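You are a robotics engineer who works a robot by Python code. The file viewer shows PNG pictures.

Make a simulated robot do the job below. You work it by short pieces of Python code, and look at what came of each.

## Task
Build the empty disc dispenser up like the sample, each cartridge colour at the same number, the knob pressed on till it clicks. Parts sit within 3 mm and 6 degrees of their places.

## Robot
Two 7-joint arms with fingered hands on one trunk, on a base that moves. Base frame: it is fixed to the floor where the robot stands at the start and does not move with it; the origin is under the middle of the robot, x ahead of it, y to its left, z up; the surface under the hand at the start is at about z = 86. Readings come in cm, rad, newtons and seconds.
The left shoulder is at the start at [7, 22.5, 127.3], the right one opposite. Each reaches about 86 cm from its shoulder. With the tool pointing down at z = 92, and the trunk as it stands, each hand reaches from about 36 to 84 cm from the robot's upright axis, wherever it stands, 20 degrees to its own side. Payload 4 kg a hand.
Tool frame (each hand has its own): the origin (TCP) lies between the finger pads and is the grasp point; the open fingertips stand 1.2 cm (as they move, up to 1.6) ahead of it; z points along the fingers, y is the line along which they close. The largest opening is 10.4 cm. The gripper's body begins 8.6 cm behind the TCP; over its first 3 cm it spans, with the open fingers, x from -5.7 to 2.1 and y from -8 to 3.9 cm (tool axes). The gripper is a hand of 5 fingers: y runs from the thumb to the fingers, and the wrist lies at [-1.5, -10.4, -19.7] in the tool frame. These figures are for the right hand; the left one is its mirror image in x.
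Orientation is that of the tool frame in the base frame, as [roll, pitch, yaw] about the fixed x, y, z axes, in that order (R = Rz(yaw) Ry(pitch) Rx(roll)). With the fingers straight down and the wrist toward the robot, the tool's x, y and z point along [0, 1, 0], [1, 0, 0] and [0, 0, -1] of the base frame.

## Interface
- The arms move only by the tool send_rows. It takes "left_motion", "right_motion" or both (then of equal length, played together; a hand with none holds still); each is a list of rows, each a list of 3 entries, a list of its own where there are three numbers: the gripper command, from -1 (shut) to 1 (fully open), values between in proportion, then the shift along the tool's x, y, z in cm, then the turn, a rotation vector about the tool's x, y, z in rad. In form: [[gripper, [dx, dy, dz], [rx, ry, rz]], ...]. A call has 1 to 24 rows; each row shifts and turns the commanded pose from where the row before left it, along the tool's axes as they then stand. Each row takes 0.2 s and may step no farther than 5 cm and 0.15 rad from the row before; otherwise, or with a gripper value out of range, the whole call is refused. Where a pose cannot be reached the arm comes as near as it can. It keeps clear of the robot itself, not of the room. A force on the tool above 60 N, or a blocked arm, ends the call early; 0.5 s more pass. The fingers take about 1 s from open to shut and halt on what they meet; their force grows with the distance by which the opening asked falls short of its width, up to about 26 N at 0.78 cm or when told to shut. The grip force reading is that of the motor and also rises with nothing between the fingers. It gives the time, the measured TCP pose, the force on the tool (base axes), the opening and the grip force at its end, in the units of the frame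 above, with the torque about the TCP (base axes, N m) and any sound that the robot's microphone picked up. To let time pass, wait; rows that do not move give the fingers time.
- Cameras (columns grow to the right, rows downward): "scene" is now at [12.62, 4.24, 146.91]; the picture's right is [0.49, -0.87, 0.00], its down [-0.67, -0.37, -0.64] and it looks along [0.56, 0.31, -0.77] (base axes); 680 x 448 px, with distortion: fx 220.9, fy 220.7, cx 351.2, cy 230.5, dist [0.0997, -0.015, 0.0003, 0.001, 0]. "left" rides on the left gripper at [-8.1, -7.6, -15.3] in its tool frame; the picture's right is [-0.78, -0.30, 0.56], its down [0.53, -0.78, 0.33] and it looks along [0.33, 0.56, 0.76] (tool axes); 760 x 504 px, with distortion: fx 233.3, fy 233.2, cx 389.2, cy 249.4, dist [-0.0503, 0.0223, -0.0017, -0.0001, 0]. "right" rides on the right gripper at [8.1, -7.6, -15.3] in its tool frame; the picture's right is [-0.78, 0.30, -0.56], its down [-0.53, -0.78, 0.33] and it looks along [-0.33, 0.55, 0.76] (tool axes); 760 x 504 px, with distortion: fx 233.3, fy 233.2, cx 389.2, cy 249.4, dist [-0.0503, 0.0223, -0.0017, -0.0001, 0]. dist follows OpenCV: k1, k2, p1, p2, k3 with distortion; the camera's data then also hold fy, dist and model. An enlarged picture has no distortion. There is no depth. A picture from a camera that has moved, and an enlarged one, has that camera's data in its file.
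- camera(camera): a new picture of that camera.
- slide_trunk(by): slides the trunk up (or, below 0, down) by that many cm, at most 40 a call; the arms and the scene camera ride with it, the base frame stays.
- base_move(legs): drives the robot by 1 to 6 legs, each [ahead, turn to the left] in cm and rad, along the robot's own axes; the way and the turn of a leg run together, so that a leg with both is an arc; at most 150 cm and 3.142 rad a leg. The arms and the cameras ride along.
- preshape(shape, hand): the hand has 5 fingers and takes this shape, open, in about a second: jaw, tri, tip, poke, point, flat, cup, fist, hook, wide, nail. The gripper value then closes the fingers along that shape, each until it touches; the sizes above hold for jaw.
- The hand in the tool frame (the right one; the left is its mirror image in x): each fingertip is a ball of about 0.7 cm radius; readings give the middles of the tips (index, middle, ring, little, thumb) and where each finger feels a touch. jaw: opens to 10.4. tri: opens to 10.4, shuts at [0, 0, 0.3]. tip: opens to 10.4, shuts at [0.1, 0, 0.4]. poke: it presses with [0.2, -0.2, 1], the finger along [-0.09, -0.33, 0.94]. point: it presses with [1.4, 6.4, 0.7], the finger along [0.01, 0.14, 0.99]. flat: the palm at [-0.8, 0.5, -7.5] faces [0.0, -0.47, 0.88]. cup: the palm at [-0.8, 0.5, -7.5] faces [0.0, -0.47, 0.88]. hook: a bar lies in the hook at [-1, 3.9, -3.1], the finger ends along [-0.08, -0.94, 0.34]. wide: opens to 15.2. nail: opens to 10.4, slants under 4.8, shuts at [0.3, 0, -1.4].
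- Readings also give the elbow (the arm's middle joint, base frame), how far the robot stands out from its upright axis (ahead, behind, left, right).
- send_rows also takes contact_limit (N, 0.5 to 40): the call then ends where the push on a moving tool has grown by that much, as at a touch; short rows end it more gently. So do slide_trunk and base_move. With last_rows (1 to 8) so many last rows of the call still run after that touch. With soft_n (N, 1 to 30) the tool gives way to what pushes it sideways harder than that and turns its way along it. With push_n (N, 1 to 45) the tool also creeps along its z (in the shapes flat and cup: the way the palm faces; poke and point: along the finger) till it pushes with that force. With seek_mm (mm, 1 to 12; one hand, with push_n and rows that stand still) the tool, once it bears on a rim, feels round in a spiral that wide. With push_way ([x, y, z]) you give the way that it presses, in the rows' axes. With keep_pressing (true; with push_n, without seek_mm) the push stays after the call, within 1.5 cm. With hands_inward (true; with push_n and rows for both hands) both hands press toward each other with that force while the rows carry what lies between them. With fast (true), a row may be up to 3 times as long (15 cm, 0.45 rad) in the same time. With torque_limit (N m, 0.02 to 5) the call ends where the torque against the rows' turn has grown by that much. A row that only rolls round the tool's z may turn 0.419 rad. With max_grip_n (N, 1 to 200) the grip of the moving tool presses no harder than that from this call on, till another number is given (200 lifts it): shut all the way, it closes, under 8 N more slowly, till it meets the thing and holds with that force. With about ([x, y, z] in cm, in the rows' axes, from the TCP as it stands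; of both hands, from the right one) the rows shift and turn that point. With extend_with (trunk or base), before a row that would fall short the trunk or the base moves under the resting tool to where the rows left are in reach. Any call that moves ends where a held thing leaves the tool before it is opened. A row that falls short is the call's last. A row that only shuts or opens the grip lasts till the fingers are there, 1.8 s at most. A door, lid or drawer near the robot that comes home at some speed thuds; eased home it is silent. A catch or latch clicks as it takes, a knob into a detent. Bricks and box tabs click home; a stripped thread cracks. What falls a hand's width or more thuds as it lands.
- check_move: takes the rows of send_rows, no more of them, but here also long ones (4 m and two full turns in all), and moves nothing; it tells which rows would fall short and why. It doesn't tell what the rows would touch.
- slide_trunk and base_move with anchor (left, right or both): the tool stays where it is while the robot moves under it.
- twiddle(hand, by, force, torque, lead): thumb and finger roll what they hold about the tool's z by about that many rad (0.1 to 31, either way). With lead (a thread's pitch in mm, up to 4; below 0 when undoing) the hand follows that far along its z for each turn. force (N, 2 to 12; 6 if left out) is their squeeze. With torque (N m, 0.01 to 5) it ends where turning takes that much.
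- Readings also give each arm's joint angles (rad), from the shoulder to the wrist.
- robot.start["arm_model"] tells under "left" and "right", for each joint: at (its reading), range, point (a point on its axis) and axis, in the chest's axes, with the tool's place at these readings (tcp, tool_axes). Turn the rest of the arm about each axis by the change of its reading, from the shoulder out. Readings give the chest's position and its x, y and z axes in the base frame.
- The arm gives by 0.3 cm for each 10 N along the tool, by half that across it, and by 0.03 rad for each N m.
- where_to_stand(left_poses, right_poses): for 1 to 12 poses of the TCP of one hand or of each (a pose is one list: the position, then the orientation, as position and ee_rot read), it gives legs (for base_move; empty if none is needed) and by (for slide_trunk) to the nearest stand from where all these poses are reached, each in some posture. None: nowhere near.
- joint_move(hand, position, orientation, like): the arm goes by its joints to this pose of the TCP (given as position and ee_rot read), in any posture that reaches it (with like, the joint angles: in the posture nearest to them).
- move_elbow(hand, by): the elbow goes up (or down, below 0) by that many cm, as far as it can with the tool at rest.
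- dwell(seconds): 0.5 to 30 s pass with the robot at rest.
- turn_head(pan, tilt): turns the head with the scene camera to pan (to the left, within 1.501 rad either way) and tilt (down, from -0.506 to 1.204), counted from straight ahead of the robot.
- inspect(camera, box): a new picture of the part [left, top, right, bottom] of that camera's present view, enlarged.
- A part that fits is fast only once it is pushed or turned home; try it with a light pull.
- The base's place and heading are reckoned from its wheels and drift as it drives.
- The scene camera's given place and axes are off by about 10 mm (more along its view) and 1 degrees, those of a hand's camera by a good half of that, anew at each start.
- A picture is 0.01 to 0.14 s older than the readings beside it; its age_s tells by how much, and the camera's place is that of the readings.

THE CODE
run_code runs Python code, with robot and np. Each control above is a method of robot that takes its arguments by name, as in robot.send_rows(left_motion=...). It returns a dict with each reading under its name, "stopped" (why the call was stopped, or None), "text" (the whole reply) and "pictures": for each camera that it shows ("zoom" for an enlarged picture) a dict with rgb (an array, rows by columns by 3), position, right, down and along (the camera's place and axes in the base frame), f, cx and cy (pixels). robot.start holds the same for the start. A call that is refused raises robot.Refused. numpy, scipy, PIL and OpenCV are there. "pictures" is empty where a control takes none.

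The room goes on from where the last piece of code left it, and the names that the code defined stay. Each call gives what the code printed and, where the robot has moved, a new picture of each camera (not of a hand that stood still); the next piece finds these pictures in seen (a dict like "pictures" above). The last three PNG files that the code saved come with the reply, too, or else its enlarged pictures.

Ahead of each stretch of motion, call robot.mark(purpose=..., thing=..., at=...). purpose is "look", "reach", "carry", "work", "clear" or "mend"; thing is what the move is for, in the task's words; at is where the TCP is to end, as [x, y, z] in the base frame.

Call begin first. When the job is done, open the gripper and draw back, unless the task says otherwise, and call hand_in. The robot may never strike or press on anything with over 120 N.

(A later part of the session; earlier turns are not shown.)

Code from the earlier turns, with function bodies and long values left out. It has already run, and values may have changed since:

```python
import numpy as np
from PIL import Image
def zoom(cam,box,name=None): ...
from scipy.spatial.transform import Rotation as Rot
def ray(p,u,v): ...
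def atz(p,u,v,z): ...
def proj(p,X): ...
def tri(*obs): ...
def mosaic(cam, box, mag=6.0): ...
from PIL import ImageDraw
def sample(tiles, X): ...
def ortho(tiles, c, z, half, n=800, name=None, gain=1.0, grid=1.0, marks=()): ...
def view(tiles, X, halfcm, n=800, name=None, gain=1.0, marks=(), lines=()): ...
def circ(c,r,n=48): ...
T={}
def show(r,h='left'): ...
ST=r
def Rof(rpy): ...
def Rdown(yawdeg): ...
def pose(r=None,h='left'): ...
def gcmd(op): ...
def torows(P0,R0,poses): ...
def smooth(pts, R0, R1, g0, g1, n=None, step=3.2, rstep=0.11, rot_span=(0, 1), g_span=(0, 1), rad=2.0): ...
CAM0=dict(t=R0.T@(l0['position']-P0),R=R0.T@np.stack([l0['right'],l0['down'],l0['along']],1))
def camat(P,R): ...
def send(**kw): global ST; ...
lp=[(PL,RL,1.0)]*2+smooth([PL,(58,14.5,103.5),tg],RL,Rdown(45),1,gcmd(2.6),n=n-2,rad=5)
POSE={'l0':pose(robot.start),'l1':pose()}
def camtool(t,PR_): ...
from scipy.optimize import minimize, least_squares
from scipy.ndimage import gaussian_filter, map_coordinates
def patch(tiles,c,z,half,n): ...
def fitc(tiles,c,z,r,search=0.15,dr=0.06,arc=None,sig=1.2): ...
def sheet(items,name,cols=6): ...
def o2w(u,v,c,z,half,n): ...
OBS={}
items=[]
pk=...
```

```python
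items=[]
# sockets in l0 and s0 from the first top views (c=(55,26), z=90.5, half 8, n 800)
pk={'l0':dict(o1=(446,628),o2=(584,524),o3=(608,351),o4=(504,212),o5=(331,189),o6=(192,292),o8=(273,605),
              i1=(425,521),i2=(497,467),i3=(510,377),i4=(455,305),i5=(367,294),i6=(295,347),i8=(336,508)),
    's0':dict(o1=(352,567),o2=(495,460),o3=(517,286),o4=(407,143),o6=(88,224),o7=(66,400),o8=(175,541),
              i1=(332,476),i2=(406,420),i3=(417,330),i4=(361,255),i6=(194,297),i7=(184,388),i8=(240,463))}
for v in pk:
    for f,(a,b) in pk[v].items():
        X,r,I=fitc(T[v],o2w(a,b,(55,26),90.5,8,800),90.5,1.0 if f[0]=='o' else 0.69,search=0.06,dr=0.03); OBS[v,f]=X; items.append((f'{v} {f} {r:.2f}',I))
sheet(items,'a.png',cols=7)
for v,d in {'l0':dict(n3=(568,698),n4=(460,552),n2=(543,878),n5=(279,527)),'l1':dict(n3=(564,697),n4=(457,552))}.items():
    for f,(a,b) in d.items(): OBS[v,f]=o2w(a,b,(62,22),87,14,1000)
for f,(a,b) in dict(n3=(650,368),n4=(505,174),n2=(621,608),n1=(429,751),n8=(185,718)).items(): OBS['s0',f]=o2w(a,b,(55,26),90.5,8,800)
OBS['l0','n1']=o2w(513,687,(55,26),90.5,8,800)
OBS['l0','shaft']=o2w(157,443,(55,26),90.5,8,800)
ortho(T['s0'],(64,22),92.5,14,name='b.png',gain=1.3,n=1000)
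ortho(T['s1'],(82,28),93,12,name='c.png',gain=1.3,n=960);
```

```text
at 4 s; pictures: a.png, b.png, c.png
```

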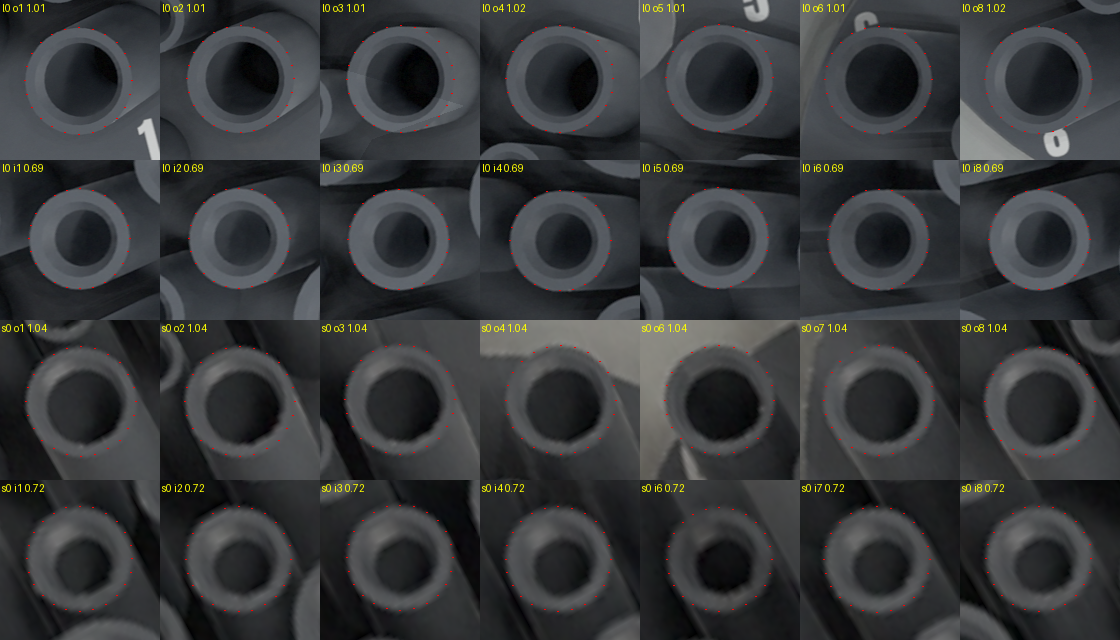

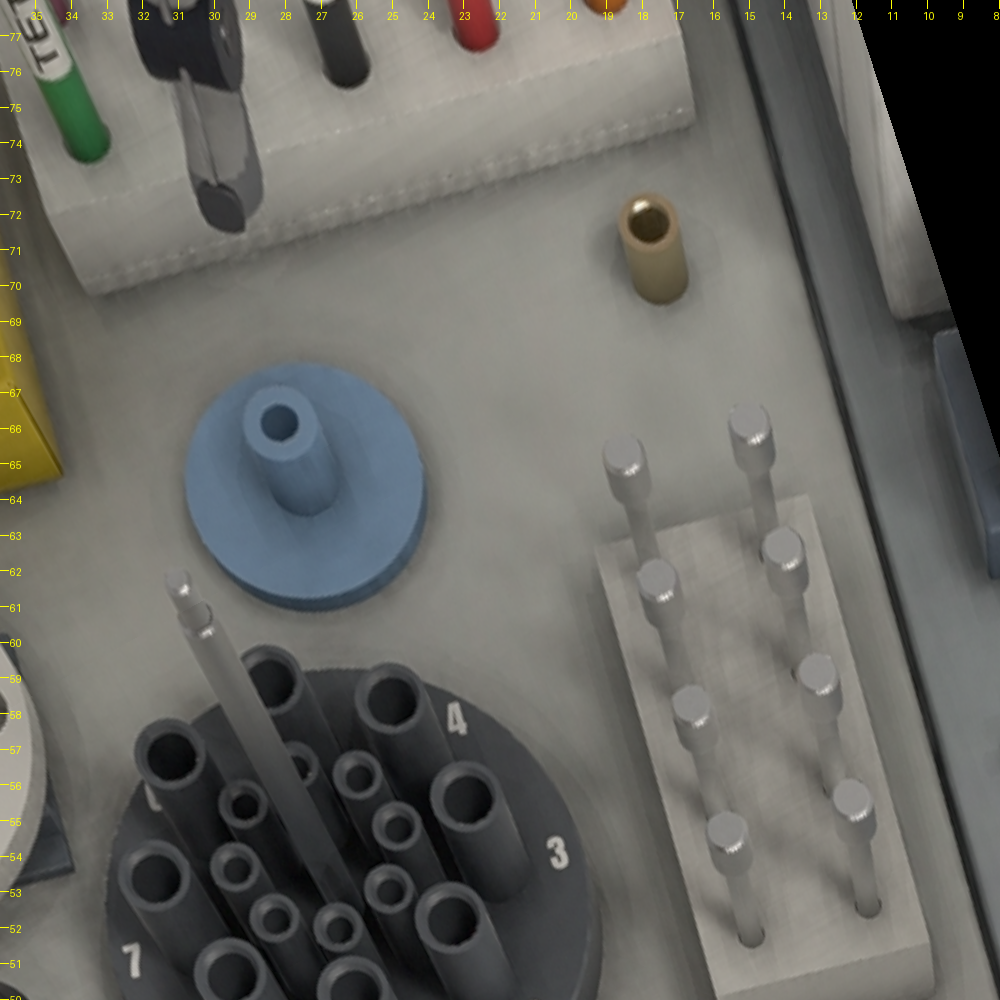

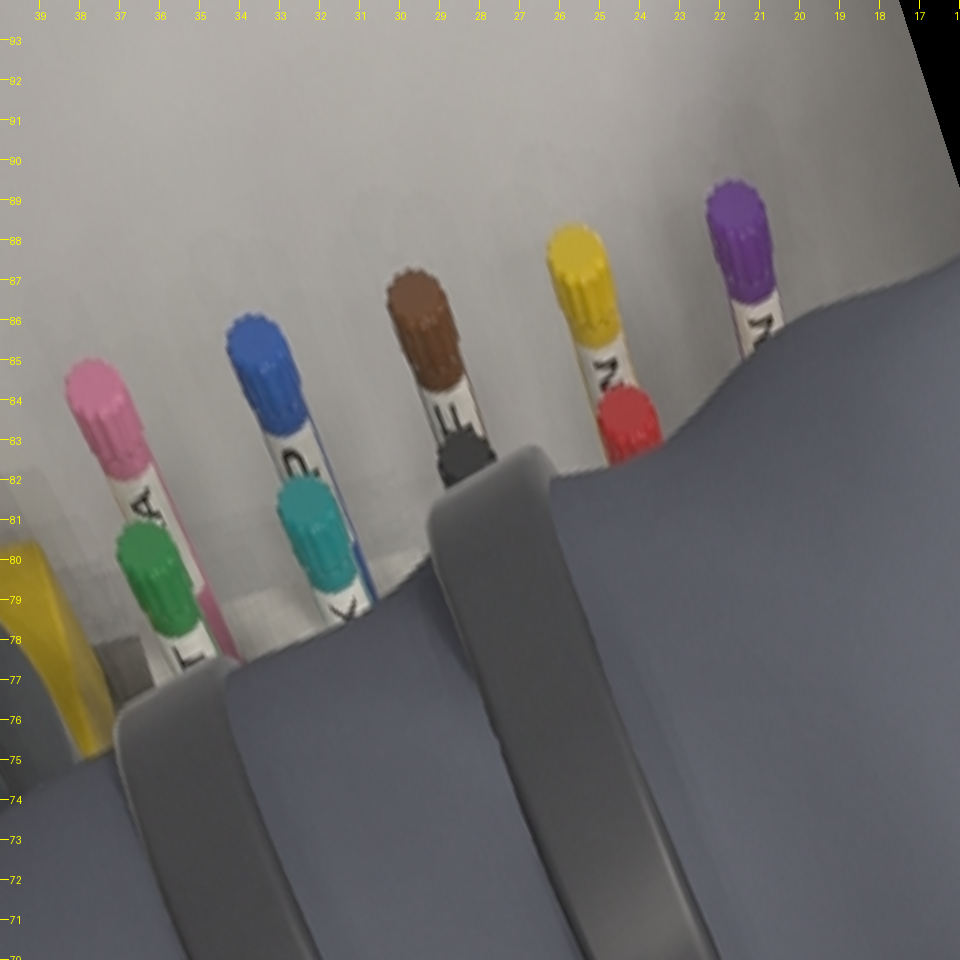

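```python
items=[]
for f,(a,b) in dict(pL4=(622,453),pR4=(748,421),pL3=(657,577),pR3=(782,545),pL2=(691,703),pR2=(816,672),pL1=(726,830),pR1=(851,798)).items():
    OBS['s0',f]=o2w(a,b,(64,22),92.5,14,1000)
for f,(a,b) in dict(hub=(279,423),brass=(647,220),shaft=(179,583),kFL=(596,547),kFR=(807,495),kNR=(926,941)).items(): OBS['s0',f]=o2w(a,b,(64,22),92.5,14,1000)
for f,(a,b) in dict(pink=(94,388),blue=(255,343),brown=(415,298),yellow=(575,253),purple=(735,209),green=(145,549),teal=(306,504),red=(627,414)).items():
    X,r,I=fitc(T['s1'],o2w(a,b,(82,28),93,12,960),93,0.71,search=0.06,dr=0.0); OBS['s1',f]=X
CART=['green','teal','black','red','orange','pink','blue','brown','yellow','purple']
def cR(t): return np.stack([t['right'],t['down'],t['along']],1)
def orth(R): 
    u,s,vt=np.linalg.svd(R); return u@vt
def corr(t,m,nz=None):
    R=orth(cR(t)); p=np.array(t['position'])+R@m[:3]; R2=R@Rot.from_rotvec(m[3:6]).as_matrix()
    if nz is not None: p=p+nz[:3]; R2=Rot.from_rotvec(nz[3:6]).as_matrix()@R2
    return p,R2
EXTRA=[]
def BA(verbose=True,sn=(0.06,0.0015)):
    global MOUNT,PT,NZ,BASE
    views=sorted({v for v,f in OBS}); lv=[v for v in views if v[0]=='l']
    feats=sorted({f for v,f in OBS if not(f[0] in 'oi' and f[1:].isdigit()) and f!='shaft'})
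    feats=[f for f in feats if sum((v,f) in OBS for v in views)>=2 or f in CART or f[0]=='p']
    ob=[]
    for (v,f),X in OBS.items():
        if f in feats or (f[0] in 'oi' and f[1:].isdigit()) or f=='shaft':
            t=T[v][0]; d=orth(cR(t)).T@(X-t['position']); ob.append((v,f,d/np.linalg.norm(d)))
    x0=[0]*12+[0]*(6*len(lv))+[54.9,26,90.6,np.radians(191.5),4.5,2.35,90.6,99]
    for f in feats:
        x0+=list(PT[f]) if 'PT' in globals() and f in PT else list([X for (v,g),X in OBS.items() if g==f][0])
    def unpack(x):
        M={'l':x[:6],'s':x[6:12]}; N={v:x[12+6*i:18+6*i] for i,v in enumerate(lv)}; k=12+6*len(lv); b=x[k:k+8]
        P={f:x[k+8+3*i:k+11+3*i] for i,f in enumerate(feats)}
        for j in range(8):
            a=b[3]+j*np.pi/4; u=np.array([np.cos(a),np.sin(a)])
            P[f'o{j+1}']=np.r_[b[:2]+b[4]*u,b[2]]; P[f'i{j+1}']=np.r_[b[:2]+b[5]*u,b[6]]
        P['shaft']=np.r_[b[:2],b[7]]
        return M,N,b,P
    def res(x,det=False):
        M,N,b,P=unpack(x); C={v:corr(T[v][0],M[v[0]],N.get(v)) for v in views}; r=[];D=[]
        for v,f,d in ob:
            p,R=C[v]; e=np.cross(R@d,P[f]-p); r+=list(e/(0.03 if v[0]=='l' else 0.04)); D.append((v,f,np.linalg.norm(e)))
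        if det: return D
        r+=list(M['l'][:3]/0.4)+list(M['l'][3:]/0.007)+list(M['s'][:3]/0.8)+list(M['s'][3:]/0.012)
        for v in lv: r+=list(N[v][:3]/sn[0])+list(N[v][3:]/sn[1])
        for grp in [[f for f in P if f[0]=='p' and f[1] in 'LR'],[f for f in P if f in CART],[f for f in P if f[0]=='k' and f[1] in 'FN'],[f for f in P if f[0]=='n' and f[1:].isdigit()]]:
            zs=np.array([P[f][2] for f in grp]); r+=list((zs-zs.mean())/0.02)
        for fn in EXTRA: r+=list(fn(M,N,b,P,C))
        return np.array(r)
    s=least_squares(res,np.array(x0,float),loss='soft_l1',f_scale=2)
    MOUNT,NZ,BASE,PT=unpack(s.x)
    if verbose:
        cov=np.linalg.inv(s.jac.T@s.jac); sd=np.sqrt(np.diag(cov)); k=12+6*len(lv)
        print('cost',s.cost,'n',len(ob)); print('left',MOUNT['l'][:3],MOUNT['l'][3:]*1000,'sd',sd[:3],sd[3:6]*1000); print('scene',MOUNT['s'][:3],MOUNT['s'][3:]*1000)
        for v in lv: print(v,NZ[v][:3],NZ[v][3:]*1000)
        print('base',BASE,np.degrees(BASE[3]),'sd',sd[k:k+8])
        print('worst',sorted([(round(e,2),v,f) for v,f,e in res(s.x,True)])[::-1][:8])
BA()
for f in sorted(PT): print(f,PT[f])
```

```text
cost 9.893731864998582 n 100
left [ 0.13 -0.06 -0.13] [ 2.87 -5.39 -1.79] sd [0.24 0.24 0.3 ] [3.72 2.82 4.57]
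scene [-0.38  0.61 -0.22] [-13.17  20.43  -4.37]
l0 [-0.    0.   -0.05] [ 0.31  0.4  -0.14]
l1 [ 0.01 -0.    0.05] [ 0.31 -0.62  0.21]
base [54.9  26.19 90.42  3.4   4.59  2.4  90.03 98.5 ] 194.6869623644271 sd [0.24 0.27 0.51 0.01 0.05 0.03 0.51 0.46]
worst [(np.float64(0.04), 's0', 'kFL'), (np.float64(0.03), 's1', 'yellow'), (np.float64(0.03), 's0', 'shaft'), (np.float64(0.03), 's0', 'kNR'), (np.float64(0.02), 's0', 'pR3'), (np.float64(0.02), 's0', 'pR1'), (np.float64(0.02), 's0', 'pL4'), (np.float64(0.02), 's0', 'pL3')]
black [79.22 25.64 94.14]
blue [81.89 30.63 94.14]
brass [75.51 16.96 87.76]
brown [83.06 26.8  94.14]
green [76.93 33.3  94.14]
hub [68.72 27.78 88.34]
i1 [52.58 25.58 90.03]
i2 [53.69 24.12 90.03]
i3 [55.51 23.87 90.03]
i4 [56.97 24.98 90.03]
i5 [57.22 26.79 90.03]
i6 [56.11 28.25 90.03]
i7 [54.29 28.5  90.03]
i8 [52.83 27.39 90.03]
kFL [65.05 18.48 88.43]
kFR [66.68 12.16 88.43]
kNR [53.41  8.72 88.43]
n1 [48.59 24.54 87.65]
n2 [51.59 20.55 87.65]
n3 [56.56 19.88 87.65]
n4 [60.56 22.86 87.65]
o1 [50.46 25.02 90.42]
o2 [52.58 22.22 90.42]
o3 [56.06 21.75 90.42]
o4 [58.86 23.87 90.42]
o5 [59.34 27.35 90.42]
o6 [57.21 30.15 90.42]
o7 [53.73 30.62 90.42]
o8 [50.94 28.5  90.42]
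orange [81.52 17.96 94.13]
pL1 [53.55 13.96 92.5 ]
pL2 [57.05 14.89 92.51]
pL3 [60.52 15.79 92.5 ]
pL4 [63.97 16.7  92.5 ]
pR1 [54.48 10.5  92.5 ]
pR2 [57.94 11.41 92.5 ]
pR3 [61.43 12.32 92.5 ]
pR4 [64.88 13.23 92.5 ]
pink [80.76 34.47 94.14]
purple [85.34 19.15 94.14]
red [80.37 21.82 94.14]
shaft [54.9  26.19 98.5 ]
teal [78.08 29.47 94.14]
yellow [84.18 22.97 94.14]
at 4 s; pictures: none, as the robot has not moved
```

```python
def fix(tiles,kind='l',nz=None):
    out=[]
    for t in tiles:
        p,R=corr(t,MOUNT[kind],nz); u=dict(t); u.update(position=p,right=R[:,0],down=R[:,1],along=R[:,2]); out.append(u)
    return out
def sph(o,c,r,n=40):
    a=np.array(c)-o; a/=np.linalg.norm(a); e=np.cross(a,[0,0,1]); e/=np.linalg.norm(e); g=np.cross(a,e); t=np.linspace(0,2*np.pi,n)
    return np.array(c)+r*(np.cos(t)[:,None]*e+np.sin(t)[:,None]*g)
P,R=pose(); tips=[P+R@np.array(t) for t in ST['left_fingertips']]
F=fix(T['l1']); o=F[0]['position']
view(F,P,4,name='a.png',gain=1.5,marks=[P]+tips,lines=[sph(o,t,0.7) for t in tips])
P,R=POSE['l0']; tips=[P+R@np.array(t) for t in robot.start['left_fingertips']]
F=fix(T['s0'],'s'); o=F[0]['position']
view(F,P,8,name='b.png',gain=1.5,marks=[P]+tips,lines=[sph(o,t,0.7) for t in tips])
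F=fix(T['l0']); o=F[0]['position']
view(F,P,8,name='c.png',gain=1.5,marks=[P]+tips,lines=[sph(o,t,0.7) for t in tips]);
```

```text
at 4 s; pictures: a.png, b.png, c.png
```

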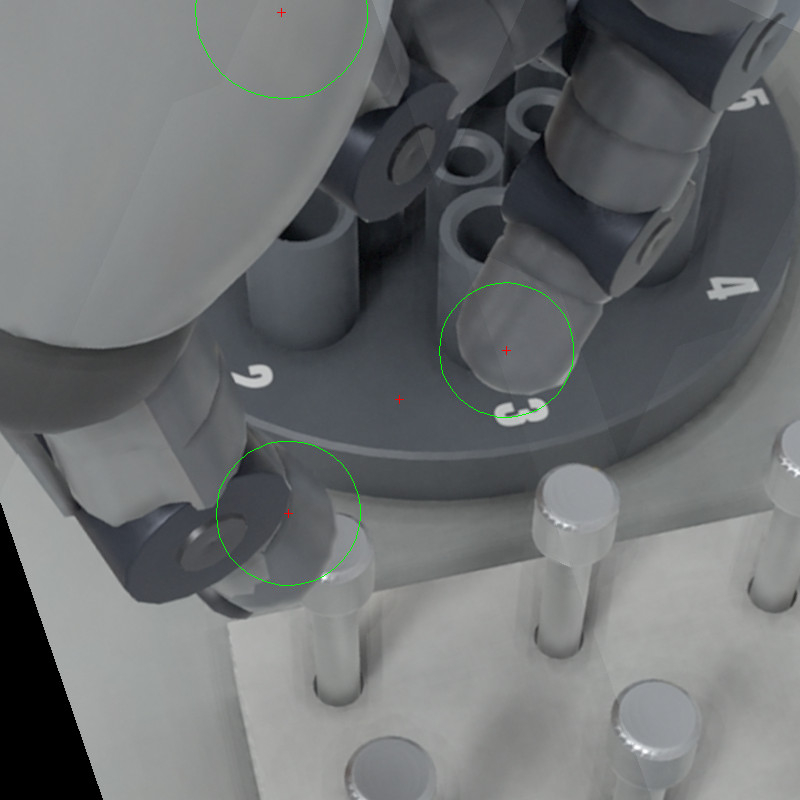

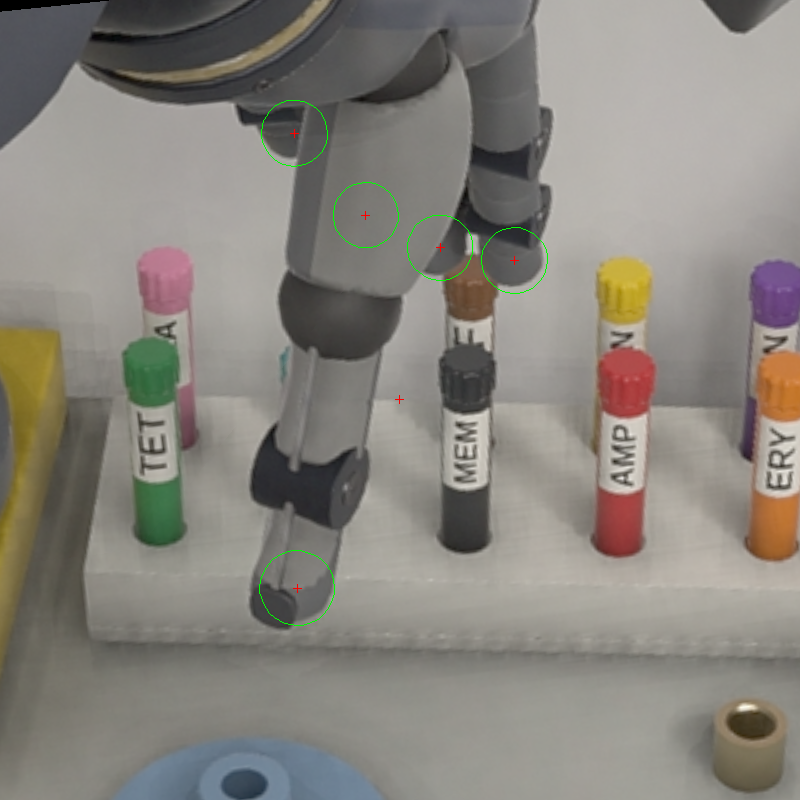

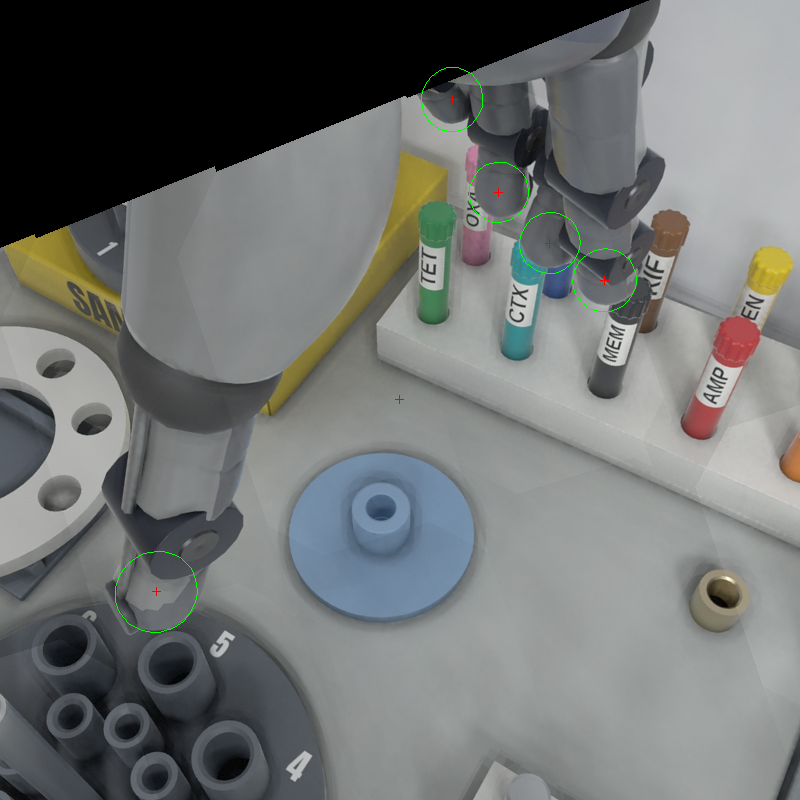

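```python
FS0,FS1,FL0,FL1=fix(T['s0'],'s'),fix(T['s1'],'s'),fix(T['l0']),fix(T['l1'])
a=view(T['s1'],(77,45,95),9); b=view(T['l1'],(77,45,94),10,n=900)
def fixv(p,tiles,kind):
    # virtual view built on the raw tiles -> corrected
    t=tiles[0]; pos,R2=corr(t,MOUNT[kind]); D=R2@orth(cR(t)).T; q=dict(p); q.update(position=pos,right=D@p['right'],down=D@p['down'],along=D@p['along']); return q
a,b=fixv(a,T['s1'],'s'),fixv(b,T['l1'],'l')
S_={}
for nme,p,q in [('knob',(314,38),(351,59)),('red',(201,362),(151,347)),('blue',(368,375),(279,385)),('yellow',(499,318),(461,378)),('green',(515,229),(567,332)),('purple',(415,162),(542,279)),('black',(132,198),(263,253)),('pink',(104,287),(152,292)),('n4',(583,497),(650,676))]:
    S_[nme]=tri((a,*p),(b,*q)); print(nme,S_[nme])
C=(S_['red'][0]+S_['purple'][0]+S_['yellow'][0]+S_['black'][0]+S_['green'][0]+S_['pink'][0])/6; print(C)
C=S_['knob'][0]
def zside(p,u,v,c,r):
    # height where the ray meets the near side of an upright cylinder
    o,d=ray(p,u,v); w=o[:2]-c[:2]; A=d[:2]@d[:2];B=2*w@d[:2];Cc=w@w-r*r; D=max(B*B-4*A*Cc,0); t=(-B-np.sqrt(D))/(2*A); return round(o[2]+t*d[2],2)
sc=np.linalg.norm(C-b['position'])/b['f']; print('cm/px',sc)
for nme,u,v,r in [('knob low rim',352,148,1.95),('knob stem bottom',353,219,1.05),('sleeve bottom',354,294,0.93),('hub bottom',355,376,1.12),('plate top edge',357,427,3.6),('plate low edge',357,448,3.6),('ring top',358,609,5.9),('ring low',358,641,5.9),('base top',360,807,7.15),('base low',360,858,7.15),('pin head low',335,475,2.95)]:
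    print(nme,zside(b,u,v,C,r))
ortho(FS0,(57,39),88,11,name='a.png',gain=1.3,n=880)
ortho(FL0,(57,39),88,11,name='b.png',gain=1.3,n=880)
view(FL1,C-[0,0,6],5,name='c.png',gain=1.5);
```

```text
knob (array([ 74.57,  44.34, 103.6 ]), [0.07, 0.07])
red (array([69.93, 44.09, 98.2 ]), [0.02, 0.02])
blue (array([71.4 , 40.91, 98.22]), [0.03, 0.03])
yellow (array([74.74, 39.72, 98.21]), [0.03, 0.03])
green (array([77.9 , 41.2 , 98.21]), [0.04, 0.04])
purple (array([79.08, 44.49, 98.21]), [0.03, 0.03])
black (array([74.33, 48.9 , 98.23]), [0.03, 0.03])
pink (array([71.14, 47.4 , 98.2 ]), [0.01, 0.01])
n4 (array([79.38, 39.93, 90.54]), [0.02, 0.02])
[74.52 44.3  98.21]
cm/px 0.02044600280780802
knob low rim 102.22
knob stem bottom 100.5
sleeve bottom 98.86
hub bottom 97.14
plate top edge 96.98
plate low edge 96.53
ring top 94.09
ring low 93.4
base top 90.42
base low 89.27
pin head low 95.66
at 4 s; pictures: a.png, b.png, c.png
```

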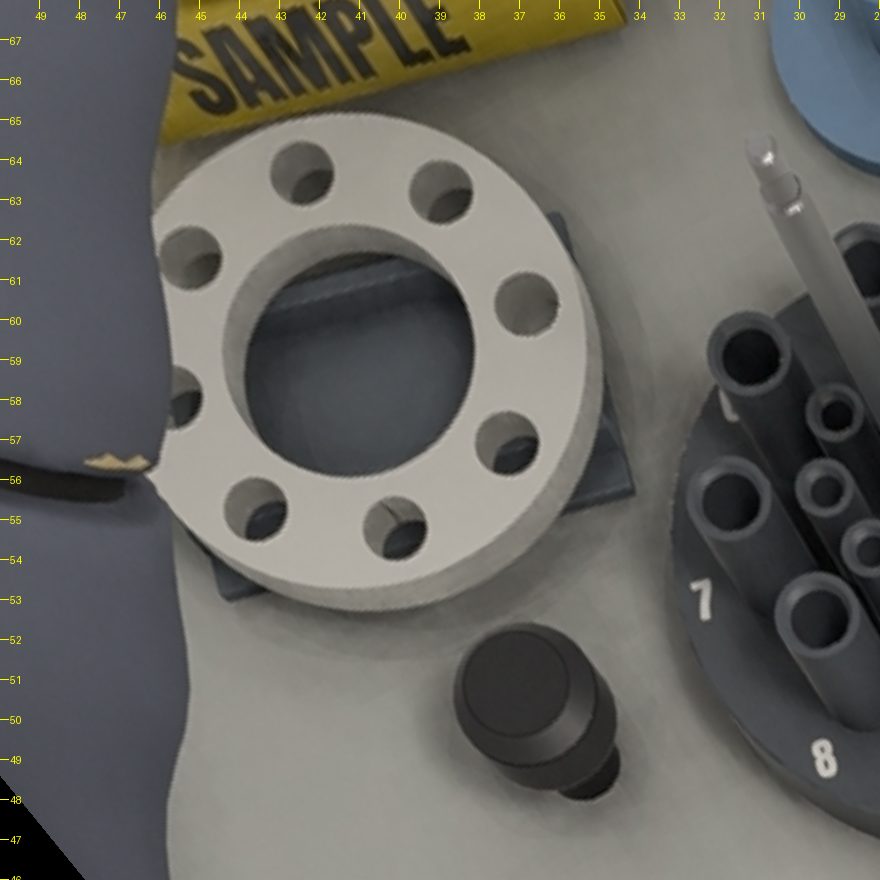

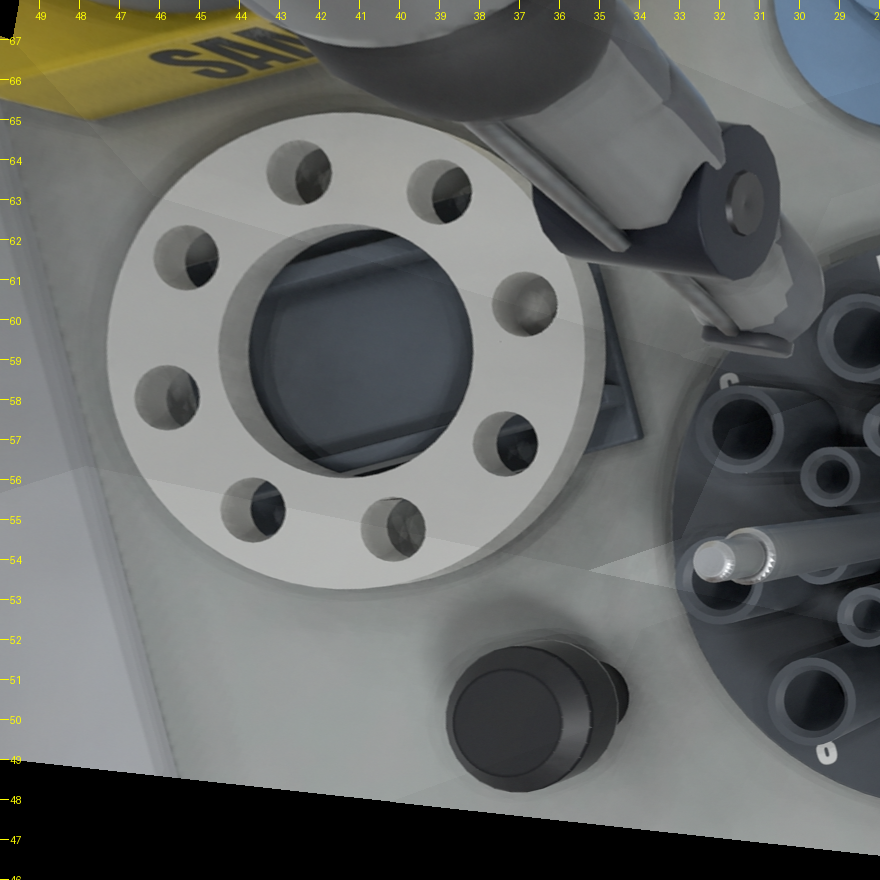

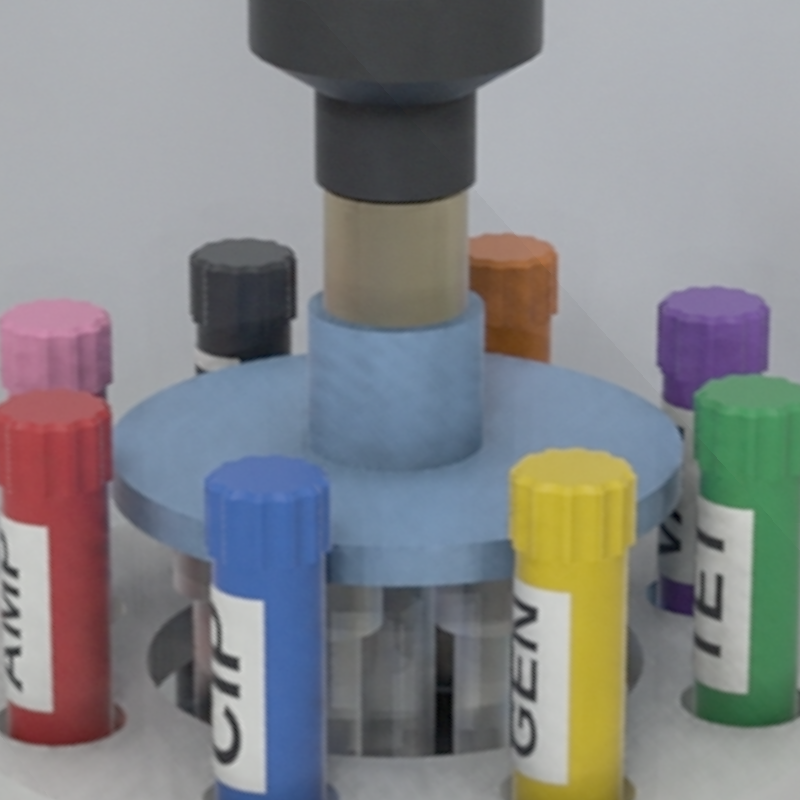

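```python
TC=np.array([-8.09,-7.76,-15.33])
def campose(t):
    # tool pose as implied by the hand camera's given place
    R=orth(cR(t))@CAM0['R'].T; R=orth(R); return np.array(t['position'])-R@TC,R
Pc,Rc=campose(T['l1'][0]); print(Pc,Rot.from_matrix(Rc).as_euler('xyz'))
def toolplane(tiles,Pc,Rc,x,name,half=7,cy=0,cz=-4,n=840,gain=1.6):
    s=np.linspace(-half,half,n); Zg,Yg=np.meshgrid(cz+s,cy+s,indexing='ij')
    X=np.stack([np.full(n*n,x),Yg.ravel(),Zg.ravel()],1)@Rc.T+Pc
    im=sample(tiles,X).reshape(n,n,3); I=Image.fromarray((255*(im/255)**(1/gain)).clip(0,255).astype(np.uint8)); d=ImageDraw.Draw(I); k=(n-1)/(2*half)
    for g in range(-15,15):
        r=(g-cz+half)*k; d.line([(0,r),(10,r)],fill='yellow'); d.text((12,r-5),str(g),fill='yellow')
        r=(g-cy+half)*k; d.line([(r,0),(r,10)],fill='yellow'); d.text((r-3,12),str(g),fill='yellow')
    I.save(name)
toolplane(FL1,Pc,Rc,-0.8,'a.png')
toolplane(FL1,Pc,Rc,0.0,'b.png')
# ring and knob
items=[]; RH={}
for v,F,pts in [('s0',FS0,[(302,173),(441,192),(526,303),(506,443),(394,528),(255,509),(190,258)]),('l0',FL0,[(299,172),(439,191),(524,303),(505,443),(393,529),(253,509),(186,257)])]:
    for j,(a,b) in enumerate(pts):
        X,r,I=fitc(F,o2w(a,b,(57,39),88,11,880),88,0.8,search=0.05,dr=0.02); RH[v,j]=X; items.append((f'{v} {j} {r:.2f}',I))
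def tri2(A,B):
    M=np.zeros((3,3));b=np.zeros(3)
    for o,X in (A,B):
        d=X-o; d/=np.linalg.norm(d); m=np.eye(3)-np.outer(d,d); M+=m;b+=m@o
    return np.linalg.solve(M,b)
H=np.array([tri2((FS0[0]['position'],RH['s0',j]),(FL0[0]['position'],RH['l0',j])) for j in range(7)]); print(H)
A=np.c_[2*H[:,:2],np.ones(7)]; s=np.linalg.lstsq(A,(H[:,:2]**2).sum(1),rcond=None)[0]; RC=s[:2]; print(RC,np.sqrt(s[2]+RC@RC),np.degrees(np.arctan2(H[:,1]-RC[1],H[:,0]-RC[0]))%45)
kn=tri2((FS0[0]['position'],o2w(515,682,(57,39),88,11,880)),(FL0[0]['position'],o2w(508,722,(57,39),88,11,880))); print('knob top',kn)
sheet(items,'c.png',cols=7)
```

```text
[54.58 11.14 99.37] [3.14 0.   2.36]
[[63.67 42.46 88.03]
 [63.2  38.98 88.02]
 [60.39 36.84 88.01]
 [56.9  37.32 88.04]
 [54.77 40.12 88.04]
 [55.25 43.61 88.04]
 [61.54 45.25 88.05]]
[59.22 41.29] 4.6004727887562575 [14.76 14.9  14.77 14.68 14.74 14.7  14.64]
knob top [50.17 36.47 89.13]
at 4 s; pictures: a.png, b.png, c.png
```

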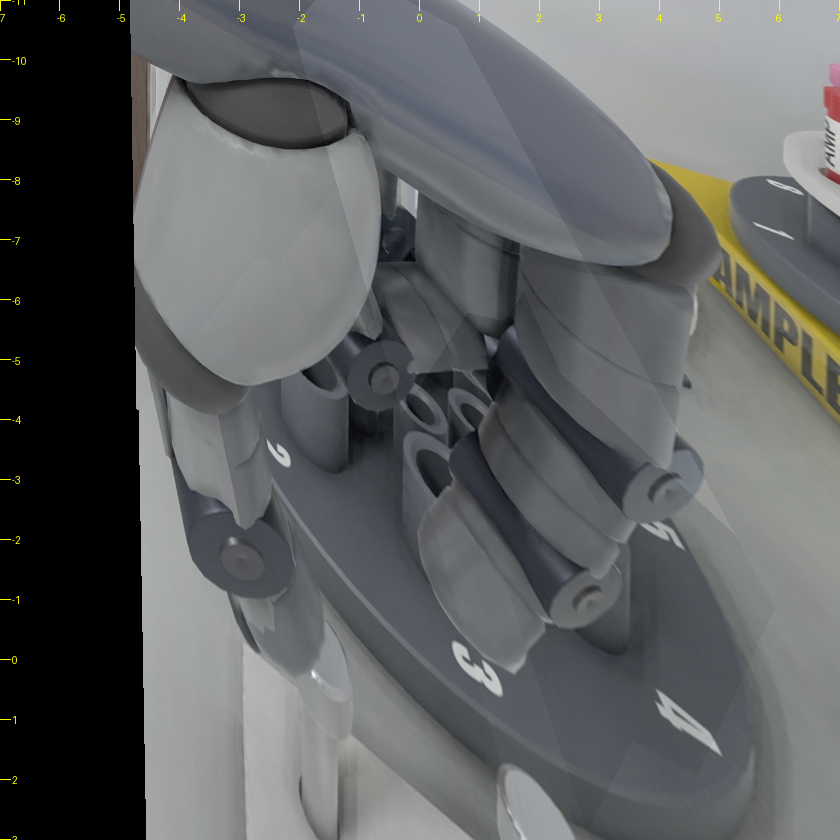

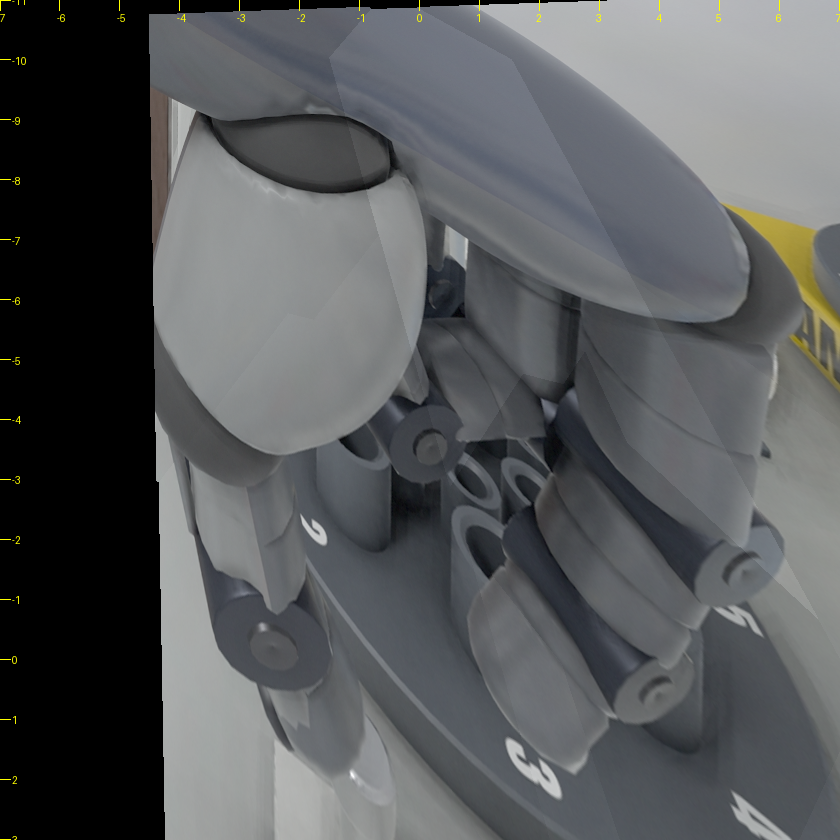

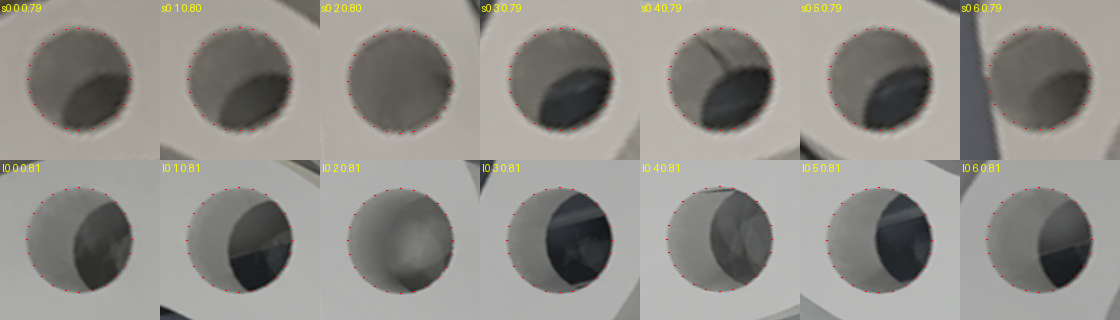

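```python
z1=zoom('scene',[200,200,400,420],'a.png')
z2=zoom('scene',[130,0,400,260],'b.png')
z3=zoom('left',[0,0,480,504],'c.png')
```

```text
at 4 s; pictures: a.png, b.png, c.png
```

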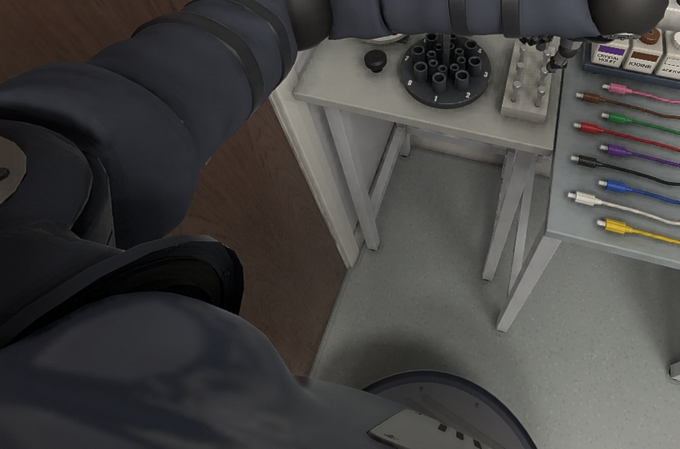

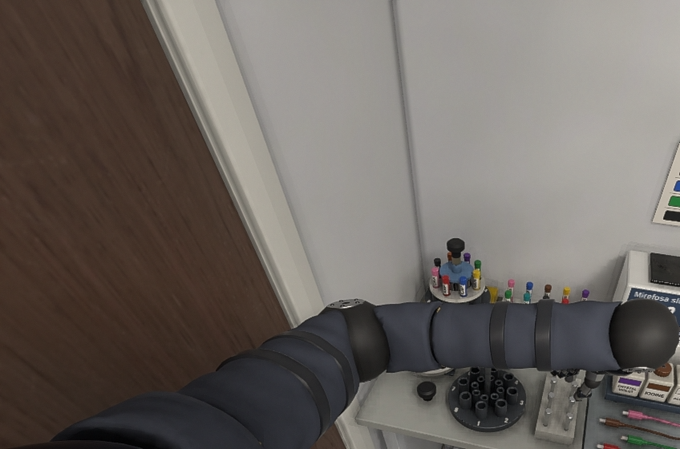

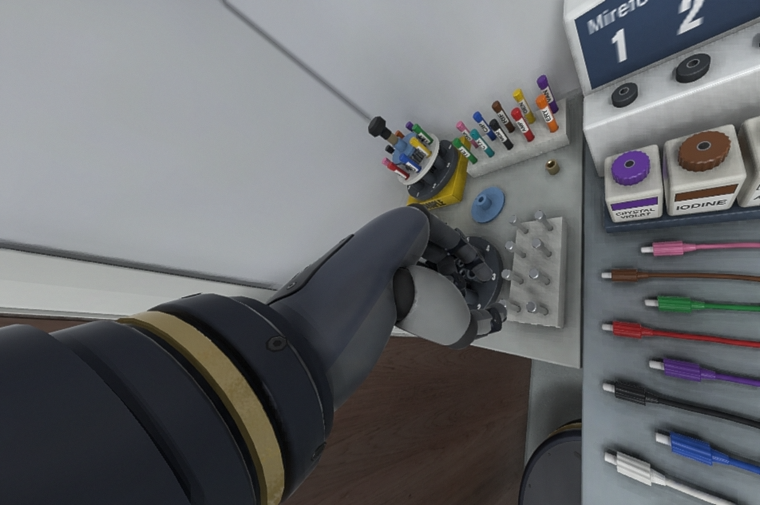

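```python
f1,f2,f3=fix([z1],'s')[0],fix([z2],'s')[0],fix([z3])[0]
print('door foot',atz(f1,346,270,0),atz(f1,310,376,0),'frame foot',atz(f1,352,266,0),'table corner',atz(f1,294,93,86),atz(f1,553,153,86))
def vline(A,B):
    # crossing in plan of two rays
    (o1,d1),(o2,d2)=A,B; t=np.linalg.solve(np.c_[d1[:2],-d2[:2]],(o2-o1)[:2]); return (o1+t[0]*d1)[:2]
print('corner',vline(ray(f2,405,120),ray(f3,300,58)),'frame edge',vline(ray(f2,254,110),ray(f3,140,267)),'door edge',vline(ray(f2,188,110),ray(f3,60,320)))
AM=robot.start['arm_model']['left']
def fk(q,chest=(0,0,127.4)):
    R=np.eye(3); t=np.zeros(3); pts=[]
    for i in range(7):
        p=np.array(AM['point'][i]); a=np.array(AM['axis'][i]); a=a/np.linalg.norm(a)
        pts.append(R@p+t+chest); Ri=Rot.from_rotvec(a*(q[i]-AM['at'][i])).as_matrix()
        t=t+R@(p-Ri@p); R=R@Ri
    return R@np.array(AM['tcp'])+t+chest, R@np.array(AM['tool_axes']).T, np.array(pts)
P,R,pts=fk(ST['left_joint angles']); print(P,Rot.from_matrix(R).as_euler('xyz'),pts[3],pts[5],ST['left_elbow'])
lo,hi=np.array(AM['range']).T
def ik(P,R,q0,w=0.05):
    f=lambda q:np.r_[fk(q)[0]-P,30*Rot.from_matrix(R.T@fk(q)[1]).as_rotvec(),w*(q-q0)]
    s=least_squares(f,np.clip(q0,lo+0.03,hi-0.03),bounds=(lo+0.02,hi-0.02)); return s.x,np.linalg.norm(s.fun[:6])
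def Rlean(yaw,lean,pitch=0):
    # lean>0: the hand's body leans to its +x side; pitch>0: leans to its +y side
    return Rdown(yaw)@Rot.from_rotvec([0,-np.radians(lean),0]).as_matrix()@Rot.from_rotvec([np.radians(pitch),0,0]).as_matrix()
print(Rlean(0,30)@[0,0,-1],Rlean(0,0,30)@[0,0,-1])
for yaw,lean in [(37.2,28),(82.2,28),(82.2,0)]:
    u=np.array([np.cos(np.radians(yaw)),np.sin(np.radians(yaw))])
    for c,z in [(RC,87.9),(BASE[:2],91)]:
        P=np.r_[c-4.6*u,z]; q,e=ik(P,Rlean(yaw,lean),np.array(ST['left_joint angles'])); pts=fk(q)[2]
        print(yaw,lean,P,'err',round(e,2),q,'elbow',pts[3],'wrist',pts[5])
```

```text
door foot [36.22 47.32  0.  ] [10.37 39.91  0.  ] frame foot [38.   46.44  0.  ] table corner [39.63 44.89 86.  ] [49.49  5.59 86.  ]
corner [82.25 59.24] frame edge [42.95 47.24] door edge [36.39 47.06]
[54.47 11.22 99.55] [ 3.14 -0.    2.36] [ 35.14  33.46 114.02] [ 45.96   4.82 119.23] [35.09, 33.75, 114.07]
[0.   0.5  0.87] [ 0.5  -0.    0.87]
37.2 28 [55.55 38.51 87.9 ] err 0.0 [ 0.74  1.24 -1.27  1.73  0.41 -0.61  1.91] elbow [ 15.94  53.03 118.45] wrist [ 40.83  40.62 104.62]
37.2 28 [51.23 23.4  91.  ] err 0.0 [ 0.74  1.06 -1.28  2.09  0.22 -1.11  2.1 ] elbow [ 19.29  50.41 114.69] wrist [ 36.51  25.52 107.72]
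82.2 28 [58.59 36.73 87.9 ] err 0.0 [ 0.75  0.87 -1.14  1.66  0.25 -1.46  2.45] elbow [ 22.91  46.62 111.39] wrist [ 46.68  27.82 104.62]
82.2 28 [54.27 21.63 91.  ] err 0.0 [ 0.76  0.6  -1.19  1.85  0.16 -1.89  2.56] elbow [ 27.01  39.71 107.54] wrist [ 42.36  12.71 107.72]
82.2 0 [58.59 36.73 87.9 ] err 0.0 [ 0.94  0.68 -1.16  1.34  0.53 -1.73  2.  ] elbow [ 29.07  41.9  112.3 ] wrist [ 55.69  26.58 107.63]
82.2 0 [54.27 21.63 91.  ] err 0.0 [ 1.08  0.5  -1.39  1.54  0.72 -1.99  2.37] elbow [ 33.52  36.72 113.78] wrist [ 51.37  11.48 110.73]
at 4 s; pictures: none, as the robot has not moved
```

```python
PL,RL=pose()
u=np.array([np.cos(np.radians(82.2)),np.sin(np.radians(82.2))])
r=robot.check_move(left_motion=torows(PL,RL,[(np.r_[RC-4.6*u,92],Rlean(82.2,28),0)])); print(r['text'],r.keys())
r=robot.check_move(left_motion=torows(PL,RL,[((85.3,19.15,94),Rlean(0,0),0)])); print(r['text'])
def dwall(p): return (47.2+0.264*(p[0]-36.3)-p[1])*0.967
def jac(q,chest):
    P,R,pts=fk(q,chest); J=np.zeros((6,7))
    for i in range(7):
        d=np.zeros(7); d[i]=1e-4; P2,R2,_=fk(q+d,chest); J[:3,i]=(P2-P)/1e-4; J[3:,i]=Rot.from_matrix(R2@R.T).as_rotvec()/1e-4
    return P,R,J
def track(q,poses,chest=(0,0,127.4),W=np.ones(7)):
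    q=np.array(q,float); out=[]
    for p,Rn,g in poses:
        for it in range(12):
            P,R,J=jac(q,chest); e=np.r_[p-P,Rot.from_matrix(Rn@R.T).as_rotvec()]
            if np.linalg.norm(e*[1,1,1,30,30,30])<0.01: break
            S=np.diag([1,1,1,30,30,30.]); free=np.ones(7)
            for k in range(3):
                Jw=S@J*(free/W); dq=(free/W)*(Jw.T@np.linalg.solve(Jw@Jw.T+0.5*np.eye(6),S@e))
                bad=((q+dq<lo)|(q+dq>hi))&(free>0)
                if not bad.any(): break
                free[bad]=0
            m=np.abs(dq).max(); q=np.clip(q+dq*min(1,0.1/max(m,1e-9)),lo,hi)
        out.append((q.copy(),np.linalg.norm(p-fk(q,chest)[0])))
    return out
o=track(robot.start['left_joint angles'],lp)
for q,e in o[::2]+[o[-1]]: print(q,fk(q)[2][3],round(e,2))
print(ST['left_joint angles'],ST['left_elbow'])
```

```text
every row is in reach
left fingertips at the last pose, as now bent (base frame): [[58.9, 38.1, 91.7], [55.4, 36.7, 95.7], [53.5, 36.7, 95.7], [52.2, 36.7, 95.8], [58.4, 35.0, 91.8]] dict_keys(['stopped', 'text', 'every row is in reach', 'left fingertips at the last pose, as now bent (base frame)', 'pictures'])
left hand would fall short: row 1 (row 1: the arm is stretched; short by 5.6 cm and 0.122 rad; no clear posture reaches the last pose from here; it does with the base 10.0 cm ahead and 0.0 to the left; with extend_with the robot looks for a place from which the rows are in reach)
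left fingertips at the last pose, as now bent (base frame): [[86.6, 19.0, 93.5], [84.7, 20.0, 98.6], [84.4, 21.6, 99.4], [84.3, 22.7, 100.1], [83.4, 19.0, 93.6]]
[ 0.82  0.45 -0.47  1.61  0.48 -1.57  0.43] [ 30.26  36.12 108.3 ] 0.0
[ 0.82  0.44 -0.48  1.63  0.45 -1.59  0.48] [ 30.22  35.79 108.02] 0.0
[ 0.8   0.4  -0.51  1.7   0.35 -1.68  0.63] [ 30.19  34.53 107.18] 0.0
[ 0.78  0.34 -0.56  1.76  0.22 -1.81  0.81] [ 30.34  32.44 106.24] 0.0
[ 0.76  0.26 -0.62  1.8   0.08 -1.95  0.99] [ 30.38  29.83 105.24] 0.0
[ 0.95  0.38 -0.97  1.8   0.33 -2.    1.47] [ 32.98  33.2  110.03] 0.0
[ 1.1   0.4  -1.23  1.78  0.52 -2.    1.79] [ 34.94  33.76 113.85] 0.0
[ 1.13  0.4  -1.29  1.77  0.57 -2.    1.88] [ 35.44  33.56 114.75] 0.0
[1.107, 0.396, -1.257, 1.773, 0.536, -2.016, 1.848] [35.09, 33.75, 114.07]
at 4 s; pictures: scene
```

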